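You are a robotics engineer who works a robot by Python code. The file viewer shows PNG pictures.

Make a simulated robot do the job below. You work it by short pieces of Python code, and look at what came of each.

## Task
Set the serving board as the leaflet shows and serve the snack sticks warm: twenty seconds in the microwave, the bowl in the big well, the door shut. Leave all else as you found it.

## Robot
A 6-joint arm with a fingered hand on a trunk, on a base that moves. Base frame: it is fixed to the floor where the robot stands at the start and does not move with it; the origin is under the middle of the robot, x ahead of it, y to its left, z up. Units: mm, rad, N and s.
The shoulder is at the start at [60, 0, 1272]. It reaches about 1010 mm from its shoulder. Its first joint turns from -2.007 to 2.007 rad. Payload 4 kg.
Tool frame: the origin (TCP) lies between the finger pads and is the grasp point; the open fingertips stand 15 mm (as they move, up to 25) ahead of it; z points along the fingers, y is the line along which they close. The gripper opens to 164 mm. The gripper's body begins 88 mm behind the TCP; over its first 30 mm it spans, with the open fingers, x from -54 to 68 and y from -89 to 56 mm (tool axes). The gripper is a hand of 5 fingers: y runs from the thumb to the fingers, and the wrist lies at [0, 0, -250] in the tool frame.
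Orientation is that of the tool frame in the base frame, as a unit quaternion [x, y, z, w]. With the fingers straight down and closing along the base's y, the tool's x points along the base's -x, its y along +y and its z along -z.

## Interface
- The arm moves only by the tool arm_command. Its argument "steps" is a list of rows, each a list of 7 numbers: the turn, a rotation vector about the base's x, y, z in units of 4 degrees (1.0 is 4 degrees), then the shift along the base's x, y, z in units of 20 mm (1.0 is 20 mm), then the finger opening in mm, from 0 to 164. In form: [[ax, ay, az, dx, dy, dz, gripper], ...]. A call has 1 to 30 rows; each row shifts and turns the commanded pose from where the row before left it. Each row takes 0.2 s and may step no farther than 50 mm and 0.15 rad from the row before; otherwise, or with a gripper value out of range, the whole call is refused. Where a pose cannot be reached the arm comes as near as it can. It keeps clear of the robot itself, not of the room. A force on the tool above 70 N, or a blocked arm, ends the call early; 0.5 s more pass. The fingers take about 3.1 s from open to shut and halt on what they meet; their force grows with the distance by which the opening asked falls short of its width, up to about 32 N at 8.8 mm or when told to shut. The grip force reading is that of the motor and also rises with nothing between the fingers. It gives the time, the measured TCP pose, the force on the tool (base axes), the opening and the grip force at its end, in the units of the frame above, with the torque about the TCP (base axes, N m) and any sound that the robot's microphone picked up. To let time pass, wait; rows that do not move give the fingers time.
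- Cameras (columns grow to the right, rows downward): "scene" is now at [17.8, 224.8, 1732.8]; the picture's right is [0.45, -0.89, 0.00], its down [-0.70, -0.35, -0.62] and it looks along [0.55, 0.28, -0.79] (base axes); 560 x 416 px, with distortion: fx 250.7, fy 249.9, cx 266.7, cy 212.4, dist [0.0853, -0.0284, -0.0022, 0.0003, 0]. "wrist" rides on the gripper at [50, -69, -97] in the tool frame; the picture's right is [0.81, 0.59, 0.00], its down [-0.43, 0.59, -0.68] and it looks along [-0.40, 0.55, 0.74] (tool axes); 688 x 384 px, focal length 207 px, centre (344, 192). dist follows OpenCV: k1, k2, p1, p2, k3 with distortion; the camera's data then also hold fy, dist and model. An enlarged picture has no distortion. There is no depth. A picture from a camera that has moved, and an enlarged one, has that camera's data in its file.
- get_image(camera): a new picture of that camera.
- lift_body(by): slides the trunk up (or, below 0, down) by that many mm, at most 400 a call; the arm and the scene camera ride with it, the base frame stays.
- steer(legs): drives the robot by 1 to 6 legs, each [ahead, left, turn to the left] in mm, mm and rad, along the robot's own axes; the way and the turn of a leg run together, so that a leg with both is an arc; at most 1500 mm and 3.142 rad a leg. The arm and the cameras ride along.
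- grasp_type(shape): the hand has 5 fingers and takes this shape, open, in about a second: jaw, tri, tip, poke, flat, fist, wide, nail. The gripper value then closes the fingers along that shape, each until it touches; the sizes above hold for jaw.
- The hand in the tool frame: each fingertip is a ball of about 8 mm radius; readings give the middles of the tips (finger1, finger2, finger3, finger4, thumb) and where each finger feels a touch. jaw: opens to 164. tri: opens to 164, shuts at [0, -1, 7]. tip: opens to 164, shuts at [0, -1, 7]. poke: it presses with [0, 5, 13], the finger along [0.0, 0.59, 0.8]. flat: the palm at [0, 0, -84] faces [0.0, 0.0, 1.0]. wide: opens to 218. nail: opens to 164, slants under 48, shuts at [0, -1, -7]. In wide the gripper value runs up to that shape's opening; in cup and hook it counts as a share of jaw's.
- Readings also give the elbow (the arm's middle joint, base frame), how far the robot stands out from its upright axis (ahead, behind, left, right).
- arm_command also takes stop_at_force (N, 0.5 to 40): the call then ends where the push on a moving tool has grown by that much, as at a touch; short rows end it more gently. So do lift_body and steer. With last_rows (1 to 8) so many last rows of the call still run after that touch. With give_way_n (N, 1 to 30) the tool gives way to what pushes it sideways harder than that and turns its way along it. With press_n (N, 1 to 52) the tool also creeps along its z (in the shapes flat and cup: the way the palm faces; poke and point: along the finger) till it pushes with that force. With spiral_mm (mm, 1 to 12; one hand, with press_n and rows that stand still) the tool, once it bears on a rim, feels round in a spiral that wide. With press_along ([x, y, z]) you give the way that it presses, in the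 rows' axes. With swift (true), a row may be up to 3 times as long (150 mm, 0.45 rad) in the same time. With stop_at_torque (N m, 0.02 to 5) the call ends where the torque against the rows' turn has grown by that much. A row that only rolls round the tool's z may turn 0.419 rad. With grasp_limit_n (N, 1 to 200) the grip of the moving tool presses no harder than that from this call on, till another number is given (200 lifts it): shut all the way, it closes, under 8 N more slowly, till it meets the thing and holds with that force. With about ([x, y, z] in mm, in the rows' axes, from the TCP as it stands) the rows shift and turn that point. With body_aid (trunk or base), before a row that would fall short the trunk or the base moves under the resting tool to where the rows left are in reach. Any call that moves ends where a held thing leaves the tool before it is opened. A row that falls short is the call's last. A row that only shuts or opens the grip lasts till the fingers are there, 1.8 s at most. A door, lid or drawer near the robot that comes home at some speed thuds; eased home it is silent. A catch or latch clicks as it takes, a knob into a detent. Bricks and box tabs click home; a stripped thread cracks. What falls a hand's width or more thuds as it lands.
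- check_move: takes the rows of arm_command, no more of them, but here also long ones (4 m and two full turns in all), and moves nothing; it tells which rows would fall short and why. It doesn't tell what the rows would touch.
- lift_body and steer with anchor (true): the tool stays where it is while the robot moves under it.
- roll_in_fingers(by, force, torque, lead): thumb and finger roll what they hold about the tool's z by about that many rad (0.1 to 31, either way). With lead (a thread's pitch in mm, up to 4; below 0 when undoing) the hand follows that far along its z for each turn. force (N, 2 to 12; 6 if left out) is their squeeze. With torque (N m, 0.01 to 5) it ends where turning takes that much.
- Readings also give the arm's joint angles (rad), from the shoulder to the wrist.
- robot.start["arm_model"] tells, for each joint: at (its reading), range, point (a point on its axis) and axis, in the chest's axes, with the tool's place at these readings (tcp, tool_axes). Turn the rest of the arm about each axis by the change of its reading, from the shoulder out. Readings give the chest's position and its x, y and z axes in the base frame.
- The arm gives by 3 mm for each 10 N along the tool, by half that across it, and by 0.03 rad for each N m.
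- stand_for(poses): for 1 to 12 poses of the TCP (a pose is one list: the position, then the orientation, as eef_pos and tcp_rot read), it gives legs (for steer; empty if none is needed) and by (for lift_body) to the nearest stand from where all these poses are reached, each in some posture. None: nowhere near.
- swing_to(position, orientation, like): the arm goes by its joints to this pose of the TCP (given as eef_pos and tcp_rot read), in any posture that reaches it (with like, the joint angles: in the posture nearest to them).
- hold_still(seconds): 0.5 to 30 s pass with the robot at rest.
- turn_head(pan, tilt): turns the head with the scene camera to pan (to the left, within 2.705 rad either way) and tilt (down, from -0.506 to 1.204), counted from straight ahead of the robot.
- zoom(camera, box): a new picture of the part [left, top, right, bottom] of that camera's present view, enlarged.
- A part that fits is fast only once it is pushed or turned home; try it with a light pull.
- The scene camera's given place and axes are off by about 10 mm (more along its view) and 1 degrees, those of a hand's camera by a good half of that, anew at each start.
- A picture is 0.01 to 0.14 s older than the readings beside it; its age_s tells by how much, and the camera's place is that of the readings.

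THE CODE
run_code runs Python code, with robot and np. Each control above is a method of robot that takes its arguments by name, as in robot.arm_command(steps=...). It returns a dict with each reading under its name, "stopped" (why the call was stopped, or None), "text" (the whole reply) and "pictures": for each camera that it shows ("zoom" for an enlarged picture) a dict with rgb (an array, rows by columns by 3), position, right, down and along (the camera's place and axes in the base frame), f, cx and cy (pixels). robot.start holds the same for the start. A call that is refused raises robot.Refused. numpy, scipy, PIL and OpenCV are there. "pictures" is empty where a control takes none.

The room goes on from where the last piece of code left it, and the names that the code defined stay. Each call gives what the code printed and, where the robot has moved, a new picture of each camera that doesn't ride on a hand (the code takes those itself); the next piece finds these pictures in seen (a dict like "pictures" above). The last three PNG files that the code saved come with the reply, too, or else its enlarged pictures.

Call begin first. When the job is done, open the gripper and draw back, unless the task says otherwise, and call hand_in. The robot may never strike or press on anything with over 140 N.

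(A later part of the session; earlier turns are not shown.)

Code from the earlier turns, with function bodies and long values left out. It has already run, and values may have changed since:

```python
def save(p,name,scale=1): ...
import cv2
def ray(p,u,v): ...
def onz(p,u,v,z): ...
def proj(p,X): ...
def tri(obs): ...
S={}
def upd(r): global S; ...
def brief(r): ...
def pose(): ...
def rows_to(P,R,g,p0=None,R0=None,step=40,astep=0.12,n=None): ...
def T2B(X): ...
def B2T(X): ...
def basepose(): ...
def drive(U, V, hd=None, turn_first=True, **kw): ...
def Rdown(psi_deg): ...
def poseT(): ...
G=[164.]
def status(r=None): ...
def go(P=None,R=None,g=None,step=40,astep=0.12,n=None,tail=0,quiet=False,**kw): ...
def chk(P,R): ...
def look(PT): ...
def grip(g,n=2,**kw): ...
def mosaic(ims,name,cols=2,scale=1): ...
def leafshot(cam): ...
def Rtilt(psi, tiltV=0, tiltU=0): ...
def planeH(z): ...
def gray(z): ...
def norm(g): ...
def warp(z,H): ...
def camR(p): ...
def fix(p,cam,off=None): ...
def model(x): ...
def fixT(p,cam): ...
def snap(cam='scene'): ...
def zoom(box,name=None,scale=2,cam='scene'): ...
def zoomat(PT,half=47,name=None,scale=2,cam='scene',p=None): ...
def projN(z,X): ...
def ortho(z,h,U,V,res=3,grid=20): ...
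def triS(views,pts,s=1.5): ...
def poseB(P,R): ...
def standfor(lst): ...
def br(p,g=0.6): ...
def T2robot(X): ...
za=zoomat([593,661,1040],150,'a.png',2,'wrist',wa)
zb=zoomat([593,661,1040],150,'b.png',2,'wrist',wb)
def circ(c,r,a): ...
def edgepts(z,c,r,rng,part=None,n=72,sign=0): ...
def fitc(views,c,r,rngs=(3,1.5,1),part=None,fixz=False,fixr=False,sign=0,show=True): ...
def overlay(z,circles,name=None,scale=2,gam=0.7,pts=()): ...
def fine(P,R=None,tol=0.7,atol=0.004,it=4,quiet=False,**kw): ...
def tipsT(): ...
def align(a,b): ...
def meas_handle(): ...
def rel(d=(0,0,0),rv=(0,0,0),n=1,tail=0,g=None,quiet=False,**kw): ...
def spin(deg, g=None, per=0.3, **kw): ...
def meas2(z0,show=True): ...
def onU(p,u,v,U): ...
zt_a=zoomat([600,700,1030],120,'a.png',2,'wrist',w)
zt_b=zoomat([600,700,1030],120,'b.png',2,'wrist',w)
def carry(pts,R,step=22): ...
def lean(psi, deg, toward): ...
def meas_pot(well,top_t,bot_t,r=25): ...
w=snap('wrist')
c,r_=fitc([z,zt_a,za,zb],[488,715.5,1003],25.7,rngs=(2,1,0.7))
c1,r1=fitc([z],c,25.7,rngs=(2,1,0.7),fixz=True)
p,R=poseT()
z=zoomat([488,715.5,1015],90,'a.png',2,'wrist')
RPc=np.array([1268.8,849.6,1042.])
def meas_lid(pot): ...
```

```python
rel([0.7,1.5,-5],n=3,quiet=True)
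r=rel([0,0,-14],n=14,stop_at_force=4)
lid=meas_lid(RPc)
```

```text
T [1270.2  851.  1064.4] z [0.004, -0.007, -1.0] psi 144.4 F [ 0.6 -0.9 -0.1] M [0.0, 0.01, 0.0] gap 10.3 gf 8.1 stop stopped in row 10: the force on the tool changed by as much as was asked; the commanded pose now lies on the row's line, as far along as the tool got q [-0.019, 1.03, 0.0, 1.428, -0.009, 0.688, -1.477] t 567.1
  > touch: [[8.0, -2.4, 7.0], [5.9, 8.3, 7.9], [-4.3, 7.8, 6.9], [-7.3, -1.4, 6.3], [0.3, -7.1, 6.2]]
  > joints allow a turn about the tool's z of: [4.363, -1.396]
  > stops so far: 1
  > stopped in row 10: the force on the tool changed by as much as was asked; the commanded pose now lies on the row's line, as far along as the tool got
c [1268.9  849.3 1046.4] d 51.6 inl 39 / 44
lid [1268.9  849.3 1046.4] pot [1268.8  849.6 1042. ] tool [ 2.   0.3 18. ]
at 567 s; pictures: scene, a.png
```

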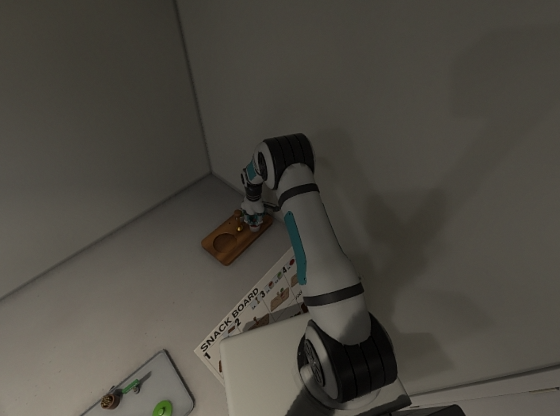

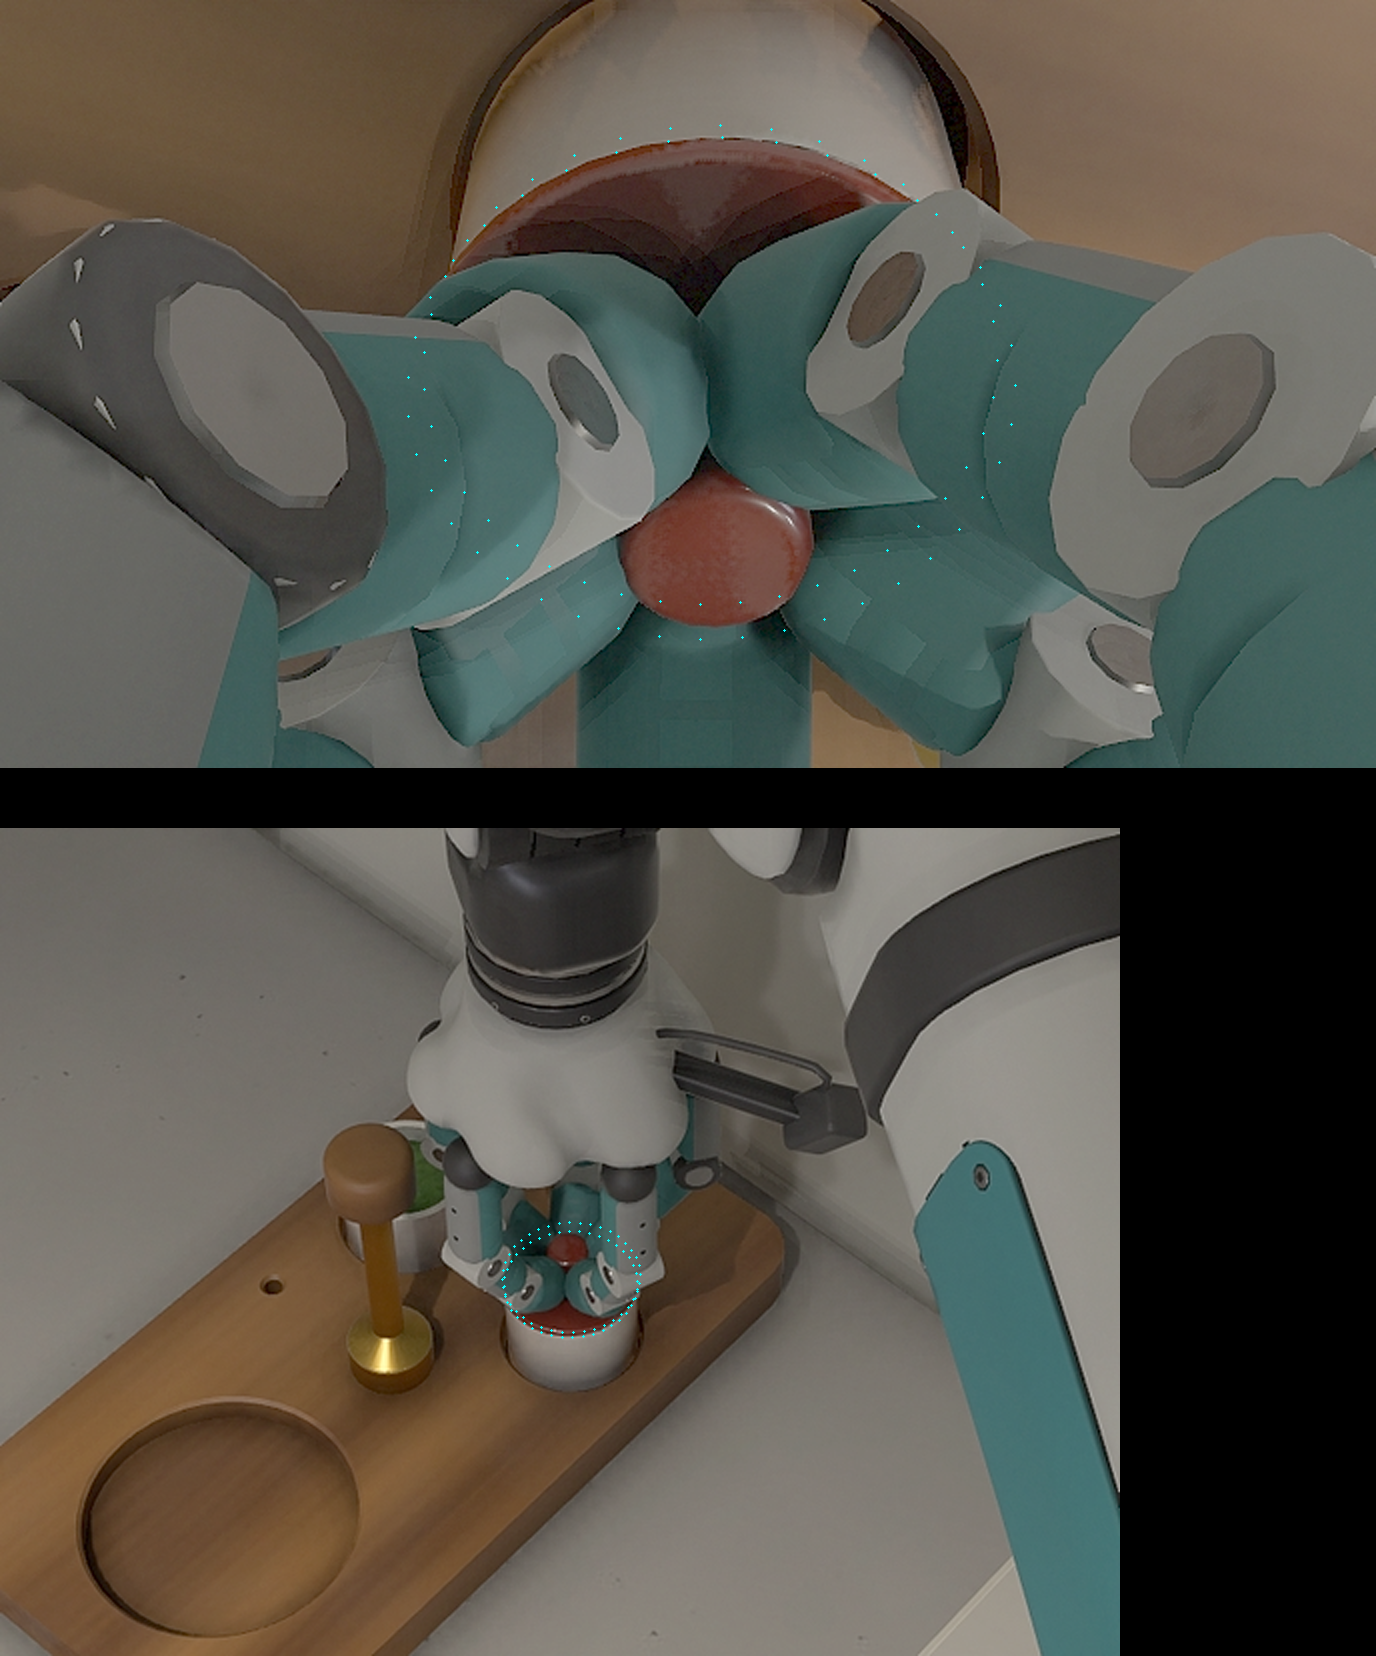

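```python
r=rel([0,0,-5],n=6,stop_at_force=7)
rel([0,0,0.6],quiet=True)
grip(22,2); grip(32,1); status()
rel([0,0,30],n=3,quiet=True); rel([0,0,110],n=5,quiet=True)
go([1290,870,1190],Rdown(149),g=110,tail=4)
zw=zoomat([1268,870,1040],110,None,2,'wrist')
zs=zoomat([1260,870,1050],47)
L1=fitc([zw,zs],[1268.8,849.6,1044],25.8,rngs=(2,1,0.7),fixr=True)
mosaic([overlay(zw,[L1],gam=0.55),overlay(zs,[L1])],'a.png',1)
```

```text
T [1270.1  851.1 1064.4] z [0.004, -0.007, -1.0] psi 144.4 F [ 0.5 -0.6  0.8] M [-0.02, 0.01, -0.01] gap 10.4 gf 7.8 stop stopped in row 5: the force on the tool changed by as much as was asked; the commanded pose now lies on the row's line, as far along as the tool got q [-0.021, 1.03, 0.0, 1.428, -0.009, 0.688, -1.477] t 568.7
  > touch: [[8.1, -2.6, 7.6], [5.1, 8.0, 7.9], [-2.9, 7.1, 5.5], [-6.5, -1.6, 7.2], [0.2, -6.6, 6.5]]
  > joints allow a turn about the tool's z of: [4.363, -1.396]
  > stops so far: 1
  > stopped in row 5: the force on the tool changed by as much as was asked; the commanded pose now lies on the row's line, as far along as the tool got
T [1270.1  851.1 1064.2] z [0.004, -0.007, -1.0] psi 144.4 F [ 0.8  0.7 -0.1] M [0.01, -0.02, -0.03] gap 32.6 gf 0.1 stop None q [-0.021, 1.03, 0.0, 1.429, -0.009, 0.686, -1.477] t 571.1
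  > mean force: [0.07, -0.23, 0.15]
  > joints allow a turn about the tool's z of: [4.363, -1.396]
  > stops so far: 1
T [1292.5  870.1 1188.3] z [-0.007, 0.001, -1.0] psi 149.3 F [0.2 0.4 0.3] M [-0.01, 0.02, 0.0] gap 105.6 gf 0.1 stop None q [0.0, 0.857, 0.0, 1.374, 0.007, 0.913, -1.592] t 575.1
  > mean force: [0.12, -0.09, -0.16]
  > joints allow a turn about the tool's z of: [4.538, -1.396]
  > stops so far: 1
c [1268.2  849.7 1046.8] d 51.6 inl 110 / 113
at 575 s; pictures: scene, a.png
```

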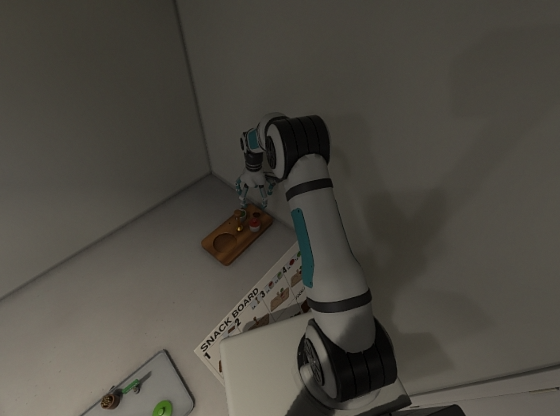

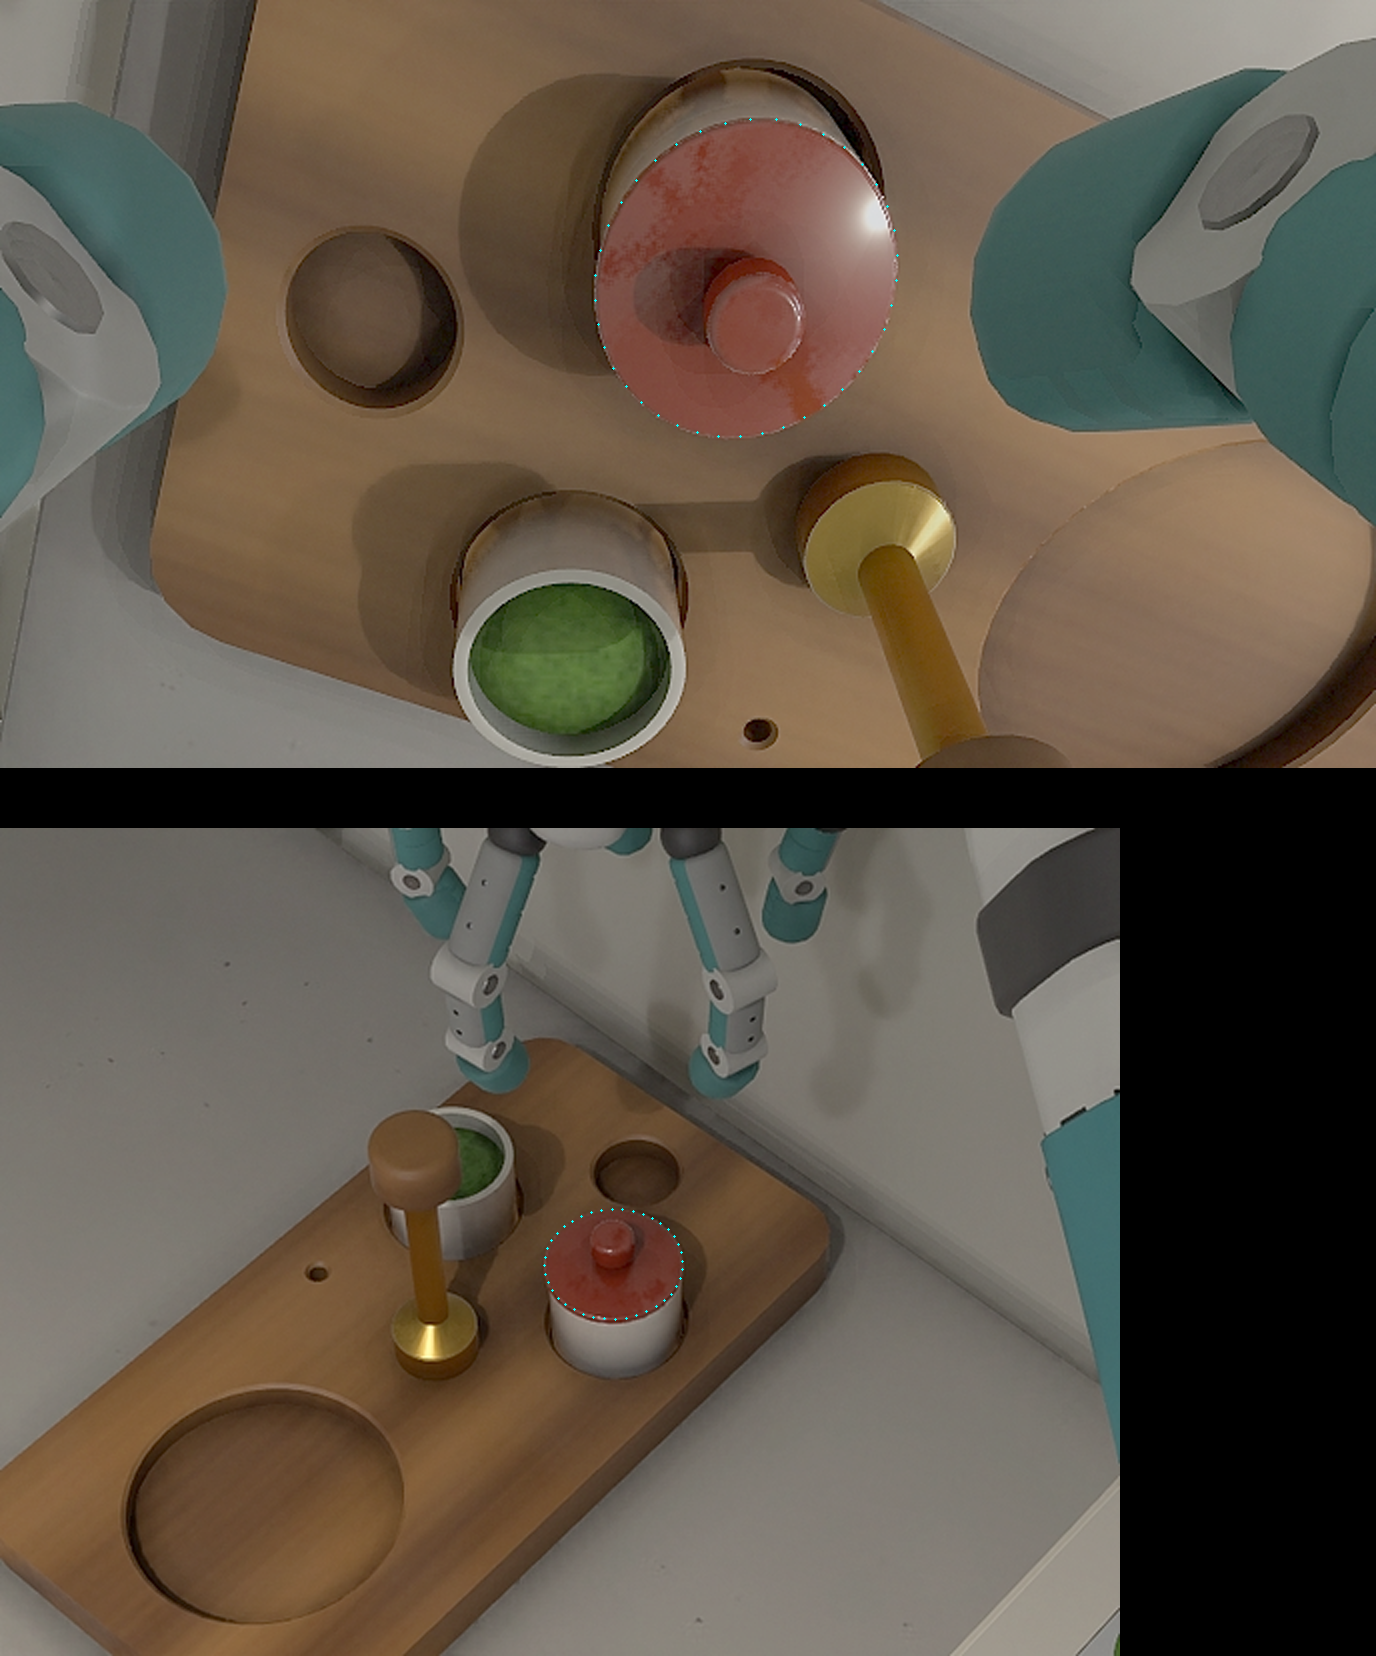

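```python
G[0]=34.
carry([[1240,860,1200],[720,850,1200],[640,720,1180],[631.8,603.7,1150]],Rdown(149),step=40)
go([631.8,603.7,1060],Rdown(149),step=20,stop_at_force=4); fine([631.8,603.7,1060],Rdown(149),it=2)
w=snap('wrist'); z=zoomat([631.8,603.7,1015],90,None,2,'wrist',w)
c,r_=fitc([z,zt_b,za,zb],[631.8,603.7,1002],25.7,rngs=(2,1,0.7))
c1,r1=fitc([z],c,25.7,rngs=(2,1,0.7),fixz=True)
overlay(z,[(c1,r1),(c1+[0,0,16],7.5)],'a.png',gam=0.55,pts=list(tipsT()));
```

```text
T [ 629.8  603.3 1149.7] z [0.001, 0.004, -1.0] psi 149.3 F [ 0.   0.3 -0.3] M [-0.01, 0.02, 0.0] gap 34.0 gf 0.0 stop None q [-1.424, 0.518, 0.0, 2.154, -0.007, 0.464, -0.157] t 580.8
  > joints allow a turn about the tool's z of: [3.142, -2.793]
  > stops so far: 1
T [ 633.3  603.4 1059.4] z [-0.001, -0.001, -1.0] psi 149.0 F [-0.6 -0.5 -0.1] M [-0.02, 0.02, -0.02] gap 34.0 gf 0.1 stop None q [-1.417, 0.756, 0.0, 2.091, 0.007, 0.293, -0.171] t 584.8
  > joints allow a turn about the tool's z of: [3.142, -2.793]
  > stops so far: 1
T [ 632.5  601.8 1060.4] z [-0.001, -0.001, -1.0] psi 149.0 F [ 0.5 -0.6  0. ] M [-0.02, -0.03, -0.01] gap 34.0 gf 0.2 stop None q [-1.417, 0.754, 0.0, 2.093, 0.007, 0.293, -0.171] t 585.8
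  > joints allow a turn about the tool's z of: [3.142, -2.793]
  > stops so far: 1
c [ 631.7  603.2 1002.9] d 51.8 inl 177 / 185
c [ 632.4  601.4 1002.9] d 51.9 inl 44 / 46
at 586 s; pictures: scene, a.png
```

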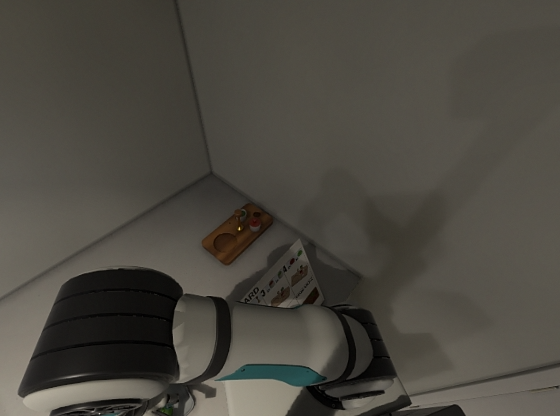

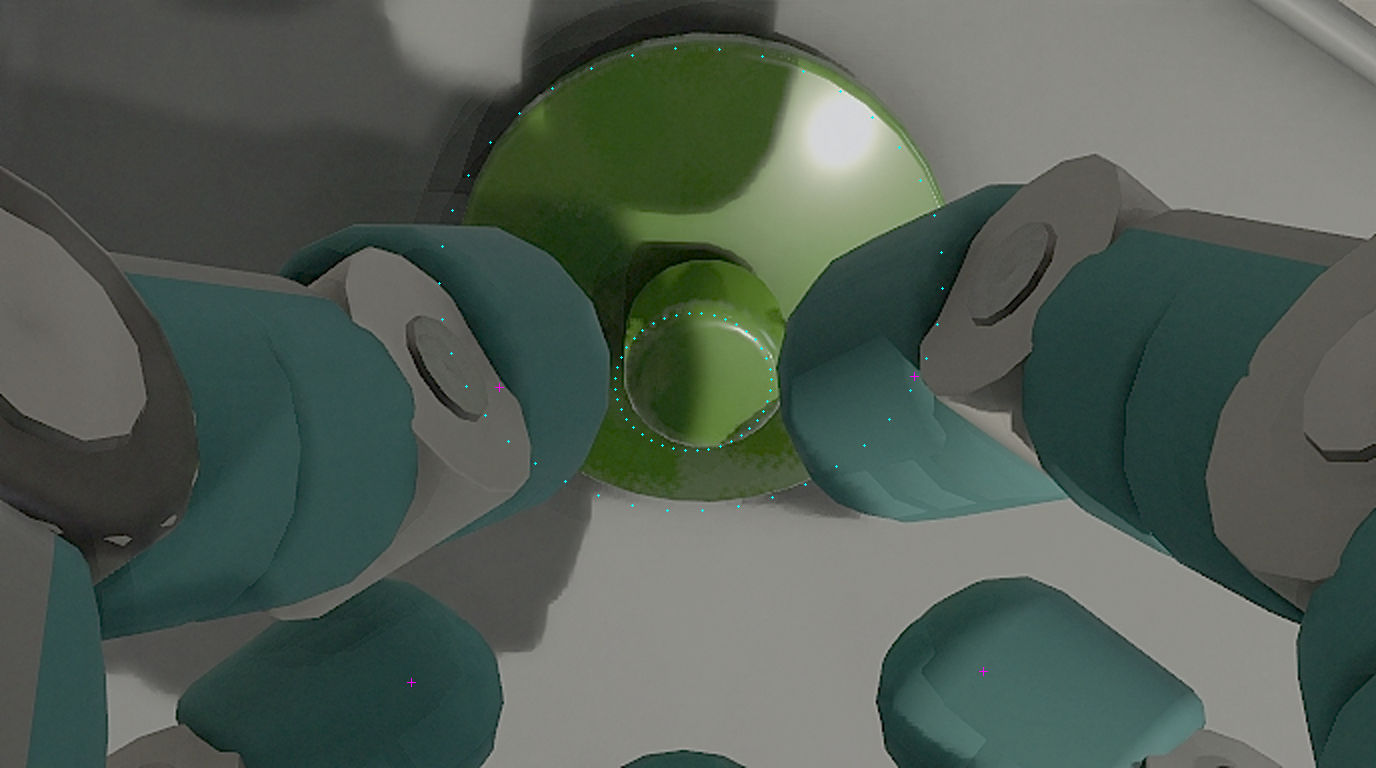

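```python
c1,r1=fitc([z],[631.6,599.8,1002.9],25.9,rngs=(1.2,1,0.7),fixz=True,fixr=True)
p,R=poseT()
rel([c1[0]-p[0],c1[1]-p[1]+0.7,-28],n=4,g=30,tail=1)
z1=zoomat([631.8,603.7,1010],90,None,2,'wrist')
r=rel([0,0,-18],n=14,stop_at_force=2.5)
rel([0,0,2.5],n=1,tail=1)
grip(0,3,grasp_limit_n=8); status(); print(S['fingertips'])
z2=zoomat([631.8,603.7,1010],90,None,2,'wrist')
mosaic([br(z1),br(z2)],'a.png',2)
```

```text
c [ 631.6  599.6 1002.9] d 51.8 inl 61 / 64
T [ 632.3  602.2 1032.5] z [-0.001, -0.001, -1.0] psi 149.0 F [-0.5  0.4 -0.1] M [0.05, -0.0, 0.0] gap 28.6 gf 0.0 stop None q [-1.419, 0.831, 0.0, 2.061, 0.007, 0.246, -0.169] t 587.1
  > joints allow a turn about the tool's z of: [3.142, -2.793]
  > stops so far: 1
T [ 631.4  600.8 1018.5] z [-0.003, -0.0, -1.0] psi 149.0 F [-0.9 -0.3  1.9] M [-0.01, 0.05, 0.0] gap 30.3 gf 0.1 stop stopped in row 14: the force on the tool changed by as much as was asked; the commanded pose now lies on the row's line, as far along as the tool got q [-1.419, 0.869, 0.0, 2.044, 0.012, 0.225, -0.175] t 590.4
  > touch: [-, [13.6, 16.6, 16.4], -, -, -]
  > joints allow a turn about the tool's z of: [3.142, -2.793]
  > stops so far: 1
  > stopped in row 14: the force on the tool changed by as much as was asked; the commanded pose now lies on the row's line, as far along as the tool got
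T [ 632.1  602.6 1020.5] z [-0.001, -0.001, -1.0] psi 149.0 F [0.2 0.2 0.3] M [0.04, 0.01, 0.0] gap 30.3 gf 0.0 stop None q [-1.421, 0.86, 0.0, 2.047, 0.009, 0.23, -0.169] t 590.9
  > joints allow a turn about the tool's z of: [3.142, -2.793]
  > stops so far: 1
T [ 632.   602.5 1020.3] z [-0.001, -0.001, -1.0] psi 149.0 F [ 0.6 -0.1  0.1] M [-0.01, 0.01, 0.02] gap 10.5 gf 8.3 stop None q [-1.421, 0.862, 0.0, 2.047, 0.009, 0.23, -0.169] t 592.6
  > mean force: [-0.09, -0.06, 0.38]
  > touch: [[7.4, -2.9, 5.9], [5.0, 7.5, 7.4], [-5.0, 6.1, 6.9], [-6.9, -2.2, 7.2], [0.5, -8.2, 6.5]]
  > joints allow a turn about the tool's z of: [3.142, -2.793]
  > stops so far: 1
[[12.8, -4.3, 6.6], [7.8, 10.7, 6.3], [-8.6, 9.6, 7.1], [-11.7, -3.3, 7.0], [0.1, -13.2, 6.5]]
at 593 s; pictures: scene, a.png
```

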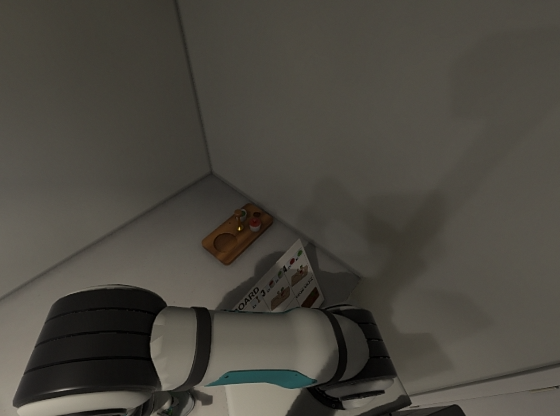

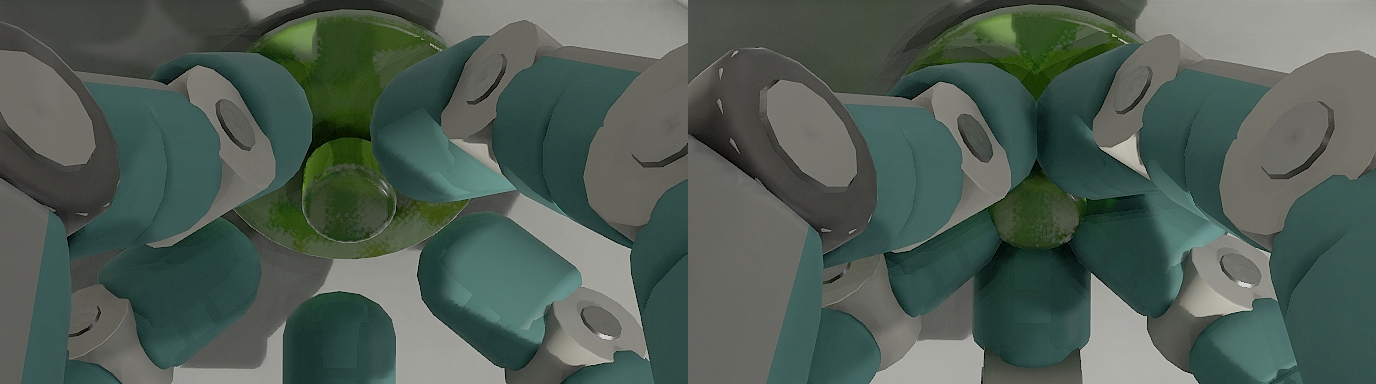

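```python
rel([0,0,24],n=4,quiet=True); rel([0,0,155],n=8,tail=1)
GPc2=np.array([1265.0,936.3,1042.])
carry([[640,720,1200],[740,860,1200],[1265,936.3,1200]],Rdown(149),step=28)
go([1265,936.3,1100],Rdown(149),step=14,stop_at_force=4); go([1265,936.3,1076],Rdown(149),step=8,stop_at_force=3,tail=1)
def meas_lid(pot):
    p,R=poseT()
    zw=zoomat(p-[0,0,25],90,None,2,'wrist'); zs=zoomat(pot+[-5,0,30],47)
    lid=p+R.apply([0.7,-0.5,18])
    lid,_=fitc([zw],lid,25.8,rngs=(1.5,1,0.7),part='near',fixr=True,fixz=True)
    pw,_=fitc([zw],pot+[0,0,1],25,rngs=(1.5,1,0.7),part='near',fixr=True,fixz=True)
    print('lid',lid,'pot',pw,'tool',R.inv().apply(lid-p))
    cir=[(lid,25.8),(pw,25)]
    mosaic([overlay(zw,cir,gam=0.5),overlay(zs,cir,scale=2)],'a.png',1)
    return lid
lid=meas_lid(GPc2)
```

```text
T [ 631.8  602.3 1199.7] z [-0.001, -0.001, -1.0] psi 149.0 F [-0.7 -0.4 -0.7] M [-0.0, 0.02, -0.02] gap 11.0 gf 8.4 stop None q [-1.419, 0.394, 0.0, 2.171, 0.003, 0.574, -0.164] t 595.8
  > touch: [[8.0, -3.0, 6.6], [5.4, 6.2, 6.7], [-4.4, 5.6, 6.1], [-6.5, -1.8, 7.2], [0.0, -8.6, 6.9]]
  > joints allow a turn about the tool's z of: [3.142, -2.793]
  > stops so far: 1
T [1263.3  934.  1200.3] z [0.006, 0.0, -1.0] psi 148.3 F [-0.5  0.3  0.3] M [0.02, -0.01, -0.01] gap 11.0 gf 7.6 stop None q [-0.089, 0.956, 0.0, 1.155, -0.005, 1.025, -1.482] t 603.8
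  > touch: [[7.5, -3.8, 5.7], [4.7, 6.5, 7.6], [-5.4, 5.9, 6.5], [-7.3, -3.4, 6.7], [-0.1, -8.0, 6.9]]
  > joints allow a turn about the tool's z of: [4.363, -1.396]
  > stops so far: 1
T [1267.3  939.2 1101.4] z [0.003, -0.003, -1.0] psi 149.2 F [ 1.2 -0.1 -0.3] M [0.0, 0.0, 0.03] gap 11.5 gf 7.9 stop None q [-0.087, 1.145, 0.0, 1.077, -0.002, 0.918, -1.499] t 608.4
  > touch: [[8.0, -2.3, 5.8], [5.7, 5.9, 7.7], [-4.9, 5.1, 6.4], [-7.6, -3.1, 6.6], [0.2, -7.3, 6.1]]
  > joints allow a turn about the tool's z of: [4.363, -1.396]
  > stops so far: 1
T [1265.   935.6 1075.2] z [-0.003, 0.006, -1.0] psi 149.2 F [0.1 0.1 0.2] M [0.0, 0.03, 0.0] gap 11.5 gf 7.7 stop None q [-0.086, 1.185, 0.0, 1.072, 0.007, 0.88, -1.506] t 609.9
  > touch: [[7.7, -3.6, 6.3], [4.7, 6.2, 6.6], [-4.2, 5.9, 6.6], [-6.6, -3.2, 5.6], [-0.1, -8.8, 6.1]]
  > joints allow a turn about the tool's z of: [4.363, -1.396]
  > stops so far: 1
c [1265.1  933.2 1057.2] d 51.6 inl 25 / 26
c [1265.3  937.  1043. ] d 50.0 inl 21 / 23
lid [1265.1  933.2 1057.2] pot [1265.3  937.  1043. ] tool [ 2.  -1.4 18. ]
at 610 s; pictures: scene, a.png
```

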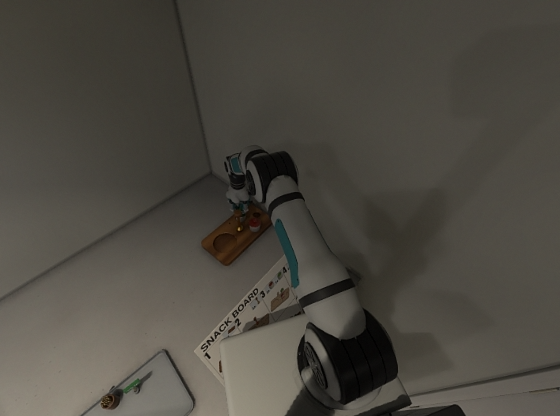

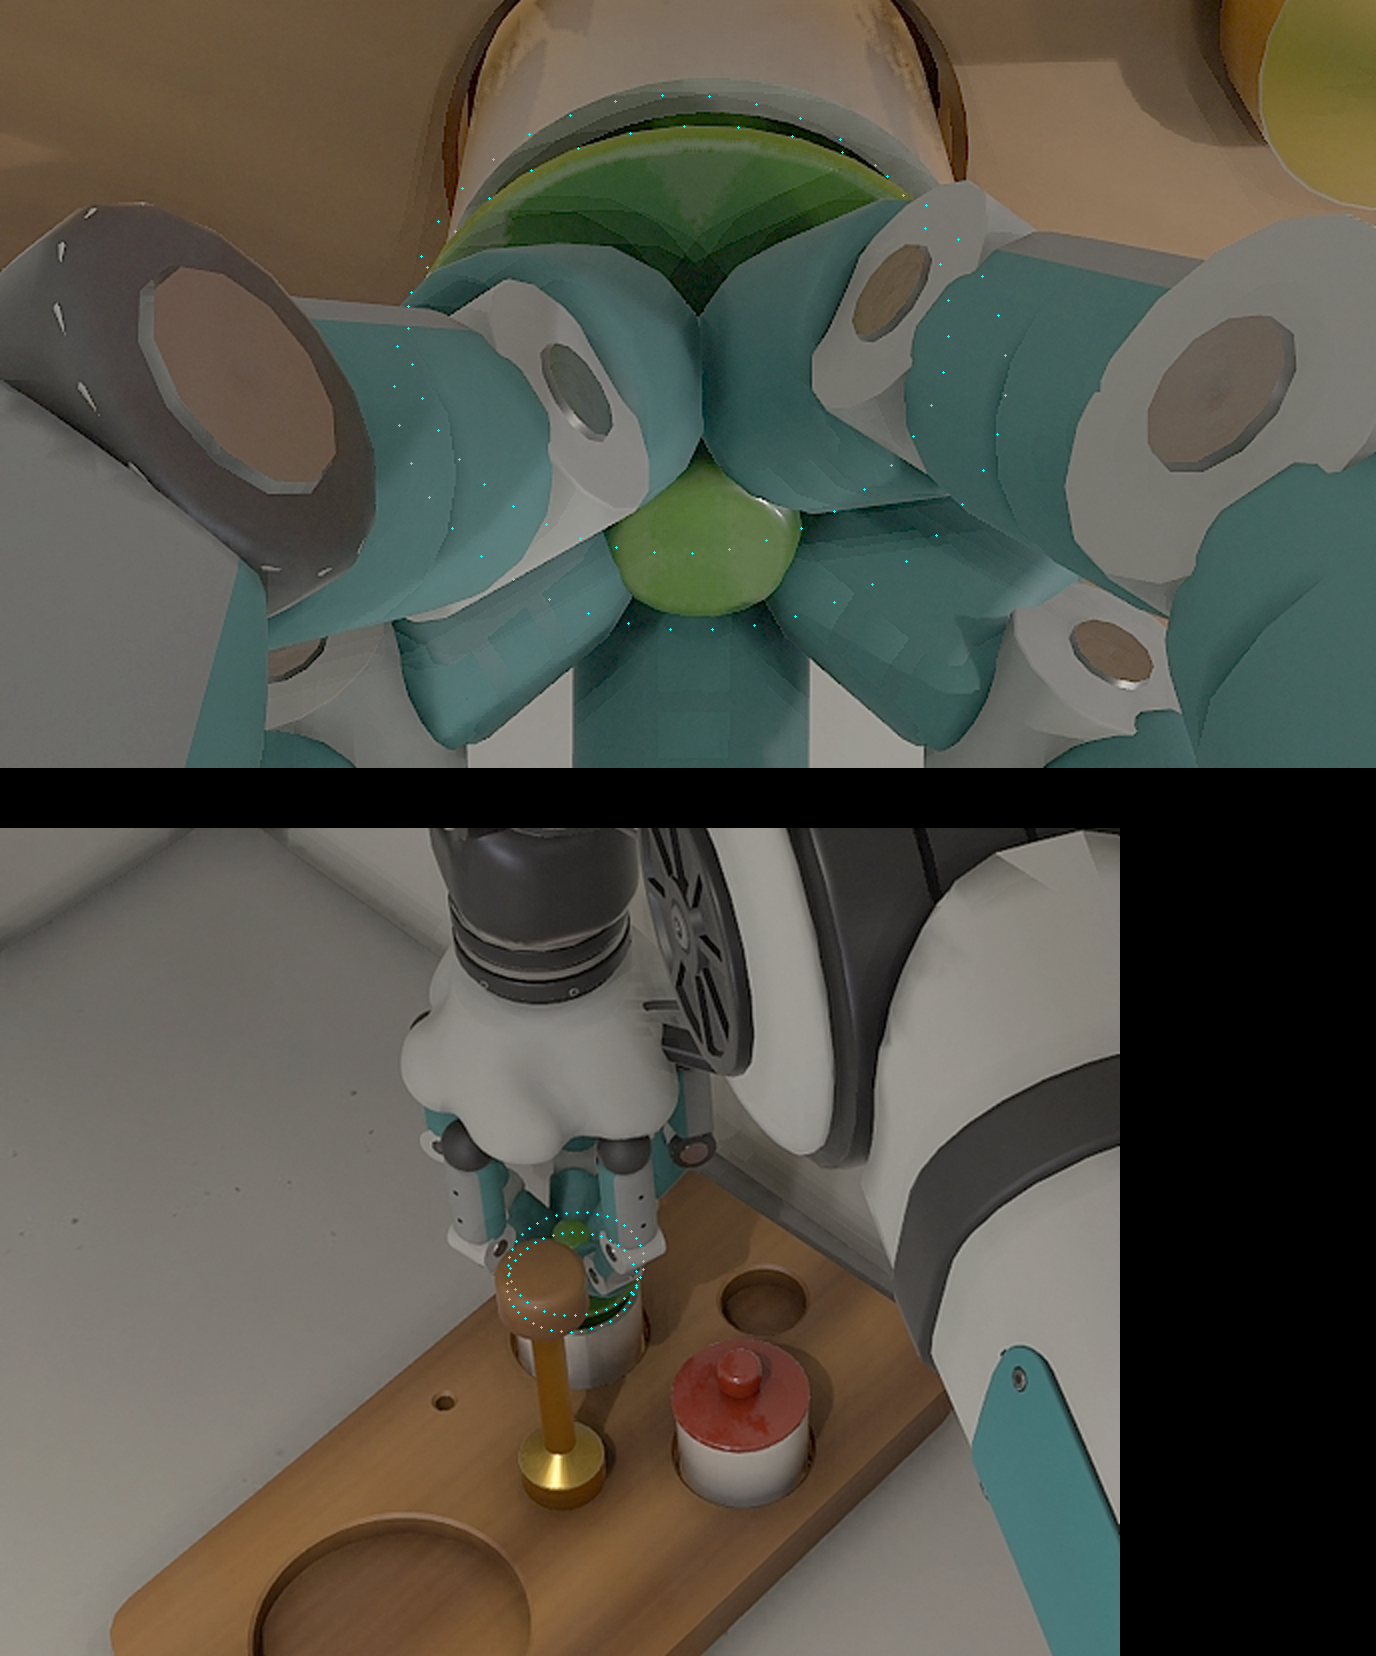

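```python
rel([-0.3,1.7,-4],n=3,quiet=True)
r=rel([0,0,-14],n=14,stop_at_force=4)
r=rel([0,0,-5],n=6,stop_at_force=7)
z1=zoomat(poseT()[0]-[0,0,25],90,None,2,'wrist')
rel([0,0,0.6],quiet=True)
grip(22,2); grip(32,1); status()
rel([0,0,30],n=3,quiet=True); rel([0,0,110],n=5,quiet=True)
go([1285,930,1190],Rdown(149),g=90,tail=4)
zw=zoomat([1268,900,1040],130,None,2,'wrist')
L2=fitc([zw],[1265,936,1046],25.8,rngs=(2,1,0.7),fixr=True)
mosaic([cv2.resize(br(z1,.5),None,fx=2,fy=2),overlay(zw,[L2],gam=0.55)],'a.png',1)
```

```text
T [1265.9  936.6 1066.1] z [-0.003, 0.006, -1.0] psi 149.2 F [-0.5 -0.9  1.2] M [0.0, 0.0, -0.02] gap 10.8 gf 7.4 stop stopped in row 8: the force on the tool changed by as much as was asked; the commanded pose now lies on the row's line, as far along as the tool got q [-0.086, 1.21, 0.0, 1.052, 0.007, 0.876, -1.506] t 612.9
  > touch: [[8.5, -2.5, 6.2], [4.6, 7.2, 6.9], [-4.7, 5.7, 7.1], [-6.3, -2.2, 7.0], [0.2, -6.6, 7.1]]
  > joints allow a turn about the tool's z of: [4.363, -1.396]
  > stops so far: 1
  > stopped in row 8: the force on the tool changed by as much as was asked; the commanded pose now lies on the row's line, as far along as the tool got
T [1265.2  937.7 1064.5] z [-0.003, 0.006, -1.0] psi 149.2 F [-0.6 -1.2  1.9] M [-0.04, -0.05, -0.04] gap 10.9 gf 8.2 stop stopped in row 6: the force on the tool changed by as much as was asked; the commanded pose now lies on the row's line, as far along as the tool got q [-0.086, 1.211, 0.0, 1.049, 0.007, 0.878, -1.504] t 615.0
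  > touch: [[8.2, -2.4, 5.5], [5.7, 7.8, 7.2], [-4.0, 6.5, 6.0], [-6.6, -1.6, 6.5], [0.8, -8.1, 7.0]]
  > joints allow a turn about the tool's z of: [4.363, -1.396]
  > stops so far: 1
  > stopped in row 6: the force on the tool changed by as much as was asked; the commanded pose now lies on the row's line, as far along as the tool got
T [1265.5  937.5 1064.7] z [-0.003, 0.006, -1.0] psi 149.2 F [ 0.5 -0.4  0.3] M [0.01, 0.01, -0.02] gap 31.4 gf 0.0 stop None q [-0.086, 1.21, 0.0, 1.052, 0.007, 0.876, -1.506] t 617.4
  > mean force: [-0.08, -0.03, 0.08]
  > joints allow a turn about the tool's z of: [4.363, -1.396]
  > stops so far: 1
T [1283.7  928.6 1189.2] z [0.0, -0.003, -1.0] psi 148.9 F [0.  0.1 0.3] M [-0.02, 0.02, 0.04] gap 88.5 gf 0.1 stop None q [-0.058, 0.993, 0.0, 1.121, -0.002, 1.03, -1.524] t 621.3
  > mean force: [0.34, -0.43, -0.15]
  > joints allow a turn about the tool's z of: [4.538, -1.396]
  > stops so far: 1
c [1265.4  935.7 1048.5] d 51.6 inl 69 / 69
at 621 s; pictures: scene, a.png
```

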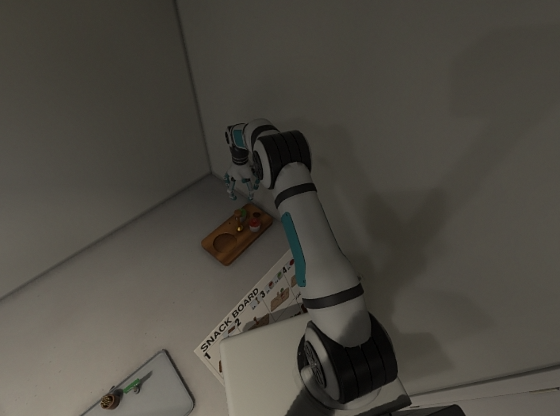

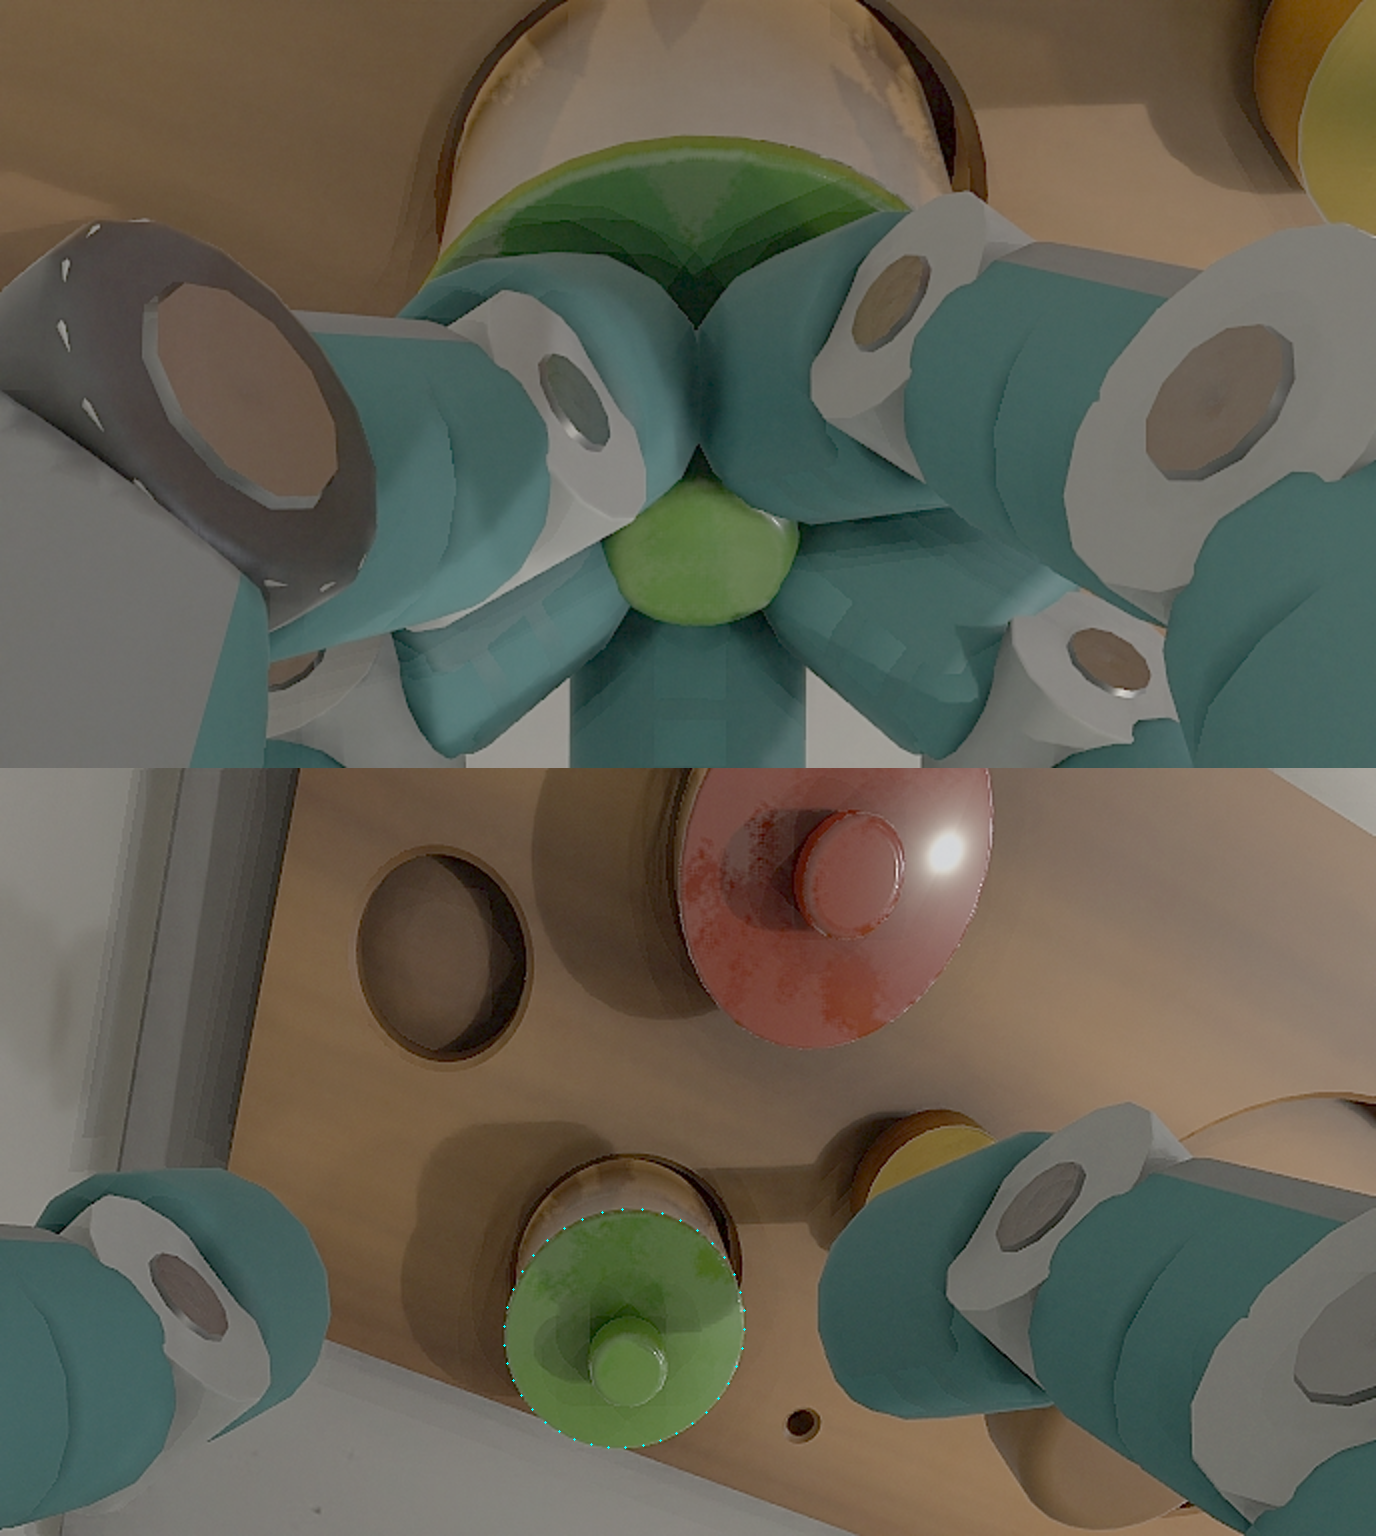

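```python
go([1090,880,1200],Rdown(80),g=164)
go([1075,880,1100],Rtilt(40,0,25),tail=2)
w=snap('wrist'); zf=zoomat([1265,892,1040],70,None,2,'wrist',w)
mosaic([br(w,.7),br(zf,.6)],'a.png',1,2)
```

```text
T [1091.3  881.5 1199.3] z [-0.001, -0.002, -1.0] psi 79.8 F [ 0.8 -0.8 -0.3] M [-0.01, -0.02, 0.01] gap 164.0 gf 0.0 stop None q [-0.316, 0.679, 0.0, 1.669, 0.002, 0.794, -0.061] t 623.9
  > joints allow a turn about the tool's z of: [2.967, -2.967]
  > stops so far: 1
T [1074.   877.  1100.5] z [0.427, 0.004, -0.904] psi 43.3 F [-0.9  0.8  0.2] M [0.01, -0.01, -0.01] gap 164.0 gf 0.1 stop None q [-0.534, 0.887, 0.0, 1.691, -0.733, 0.688, 1.45] t 625.8
  > mean force: [0.26, -0.12, -0.24]
  > joints allow a turn about the tool's z of: [1.571, -4.363]
  > stops so far: 1
at 626 s; pictures: scene, a.png
```

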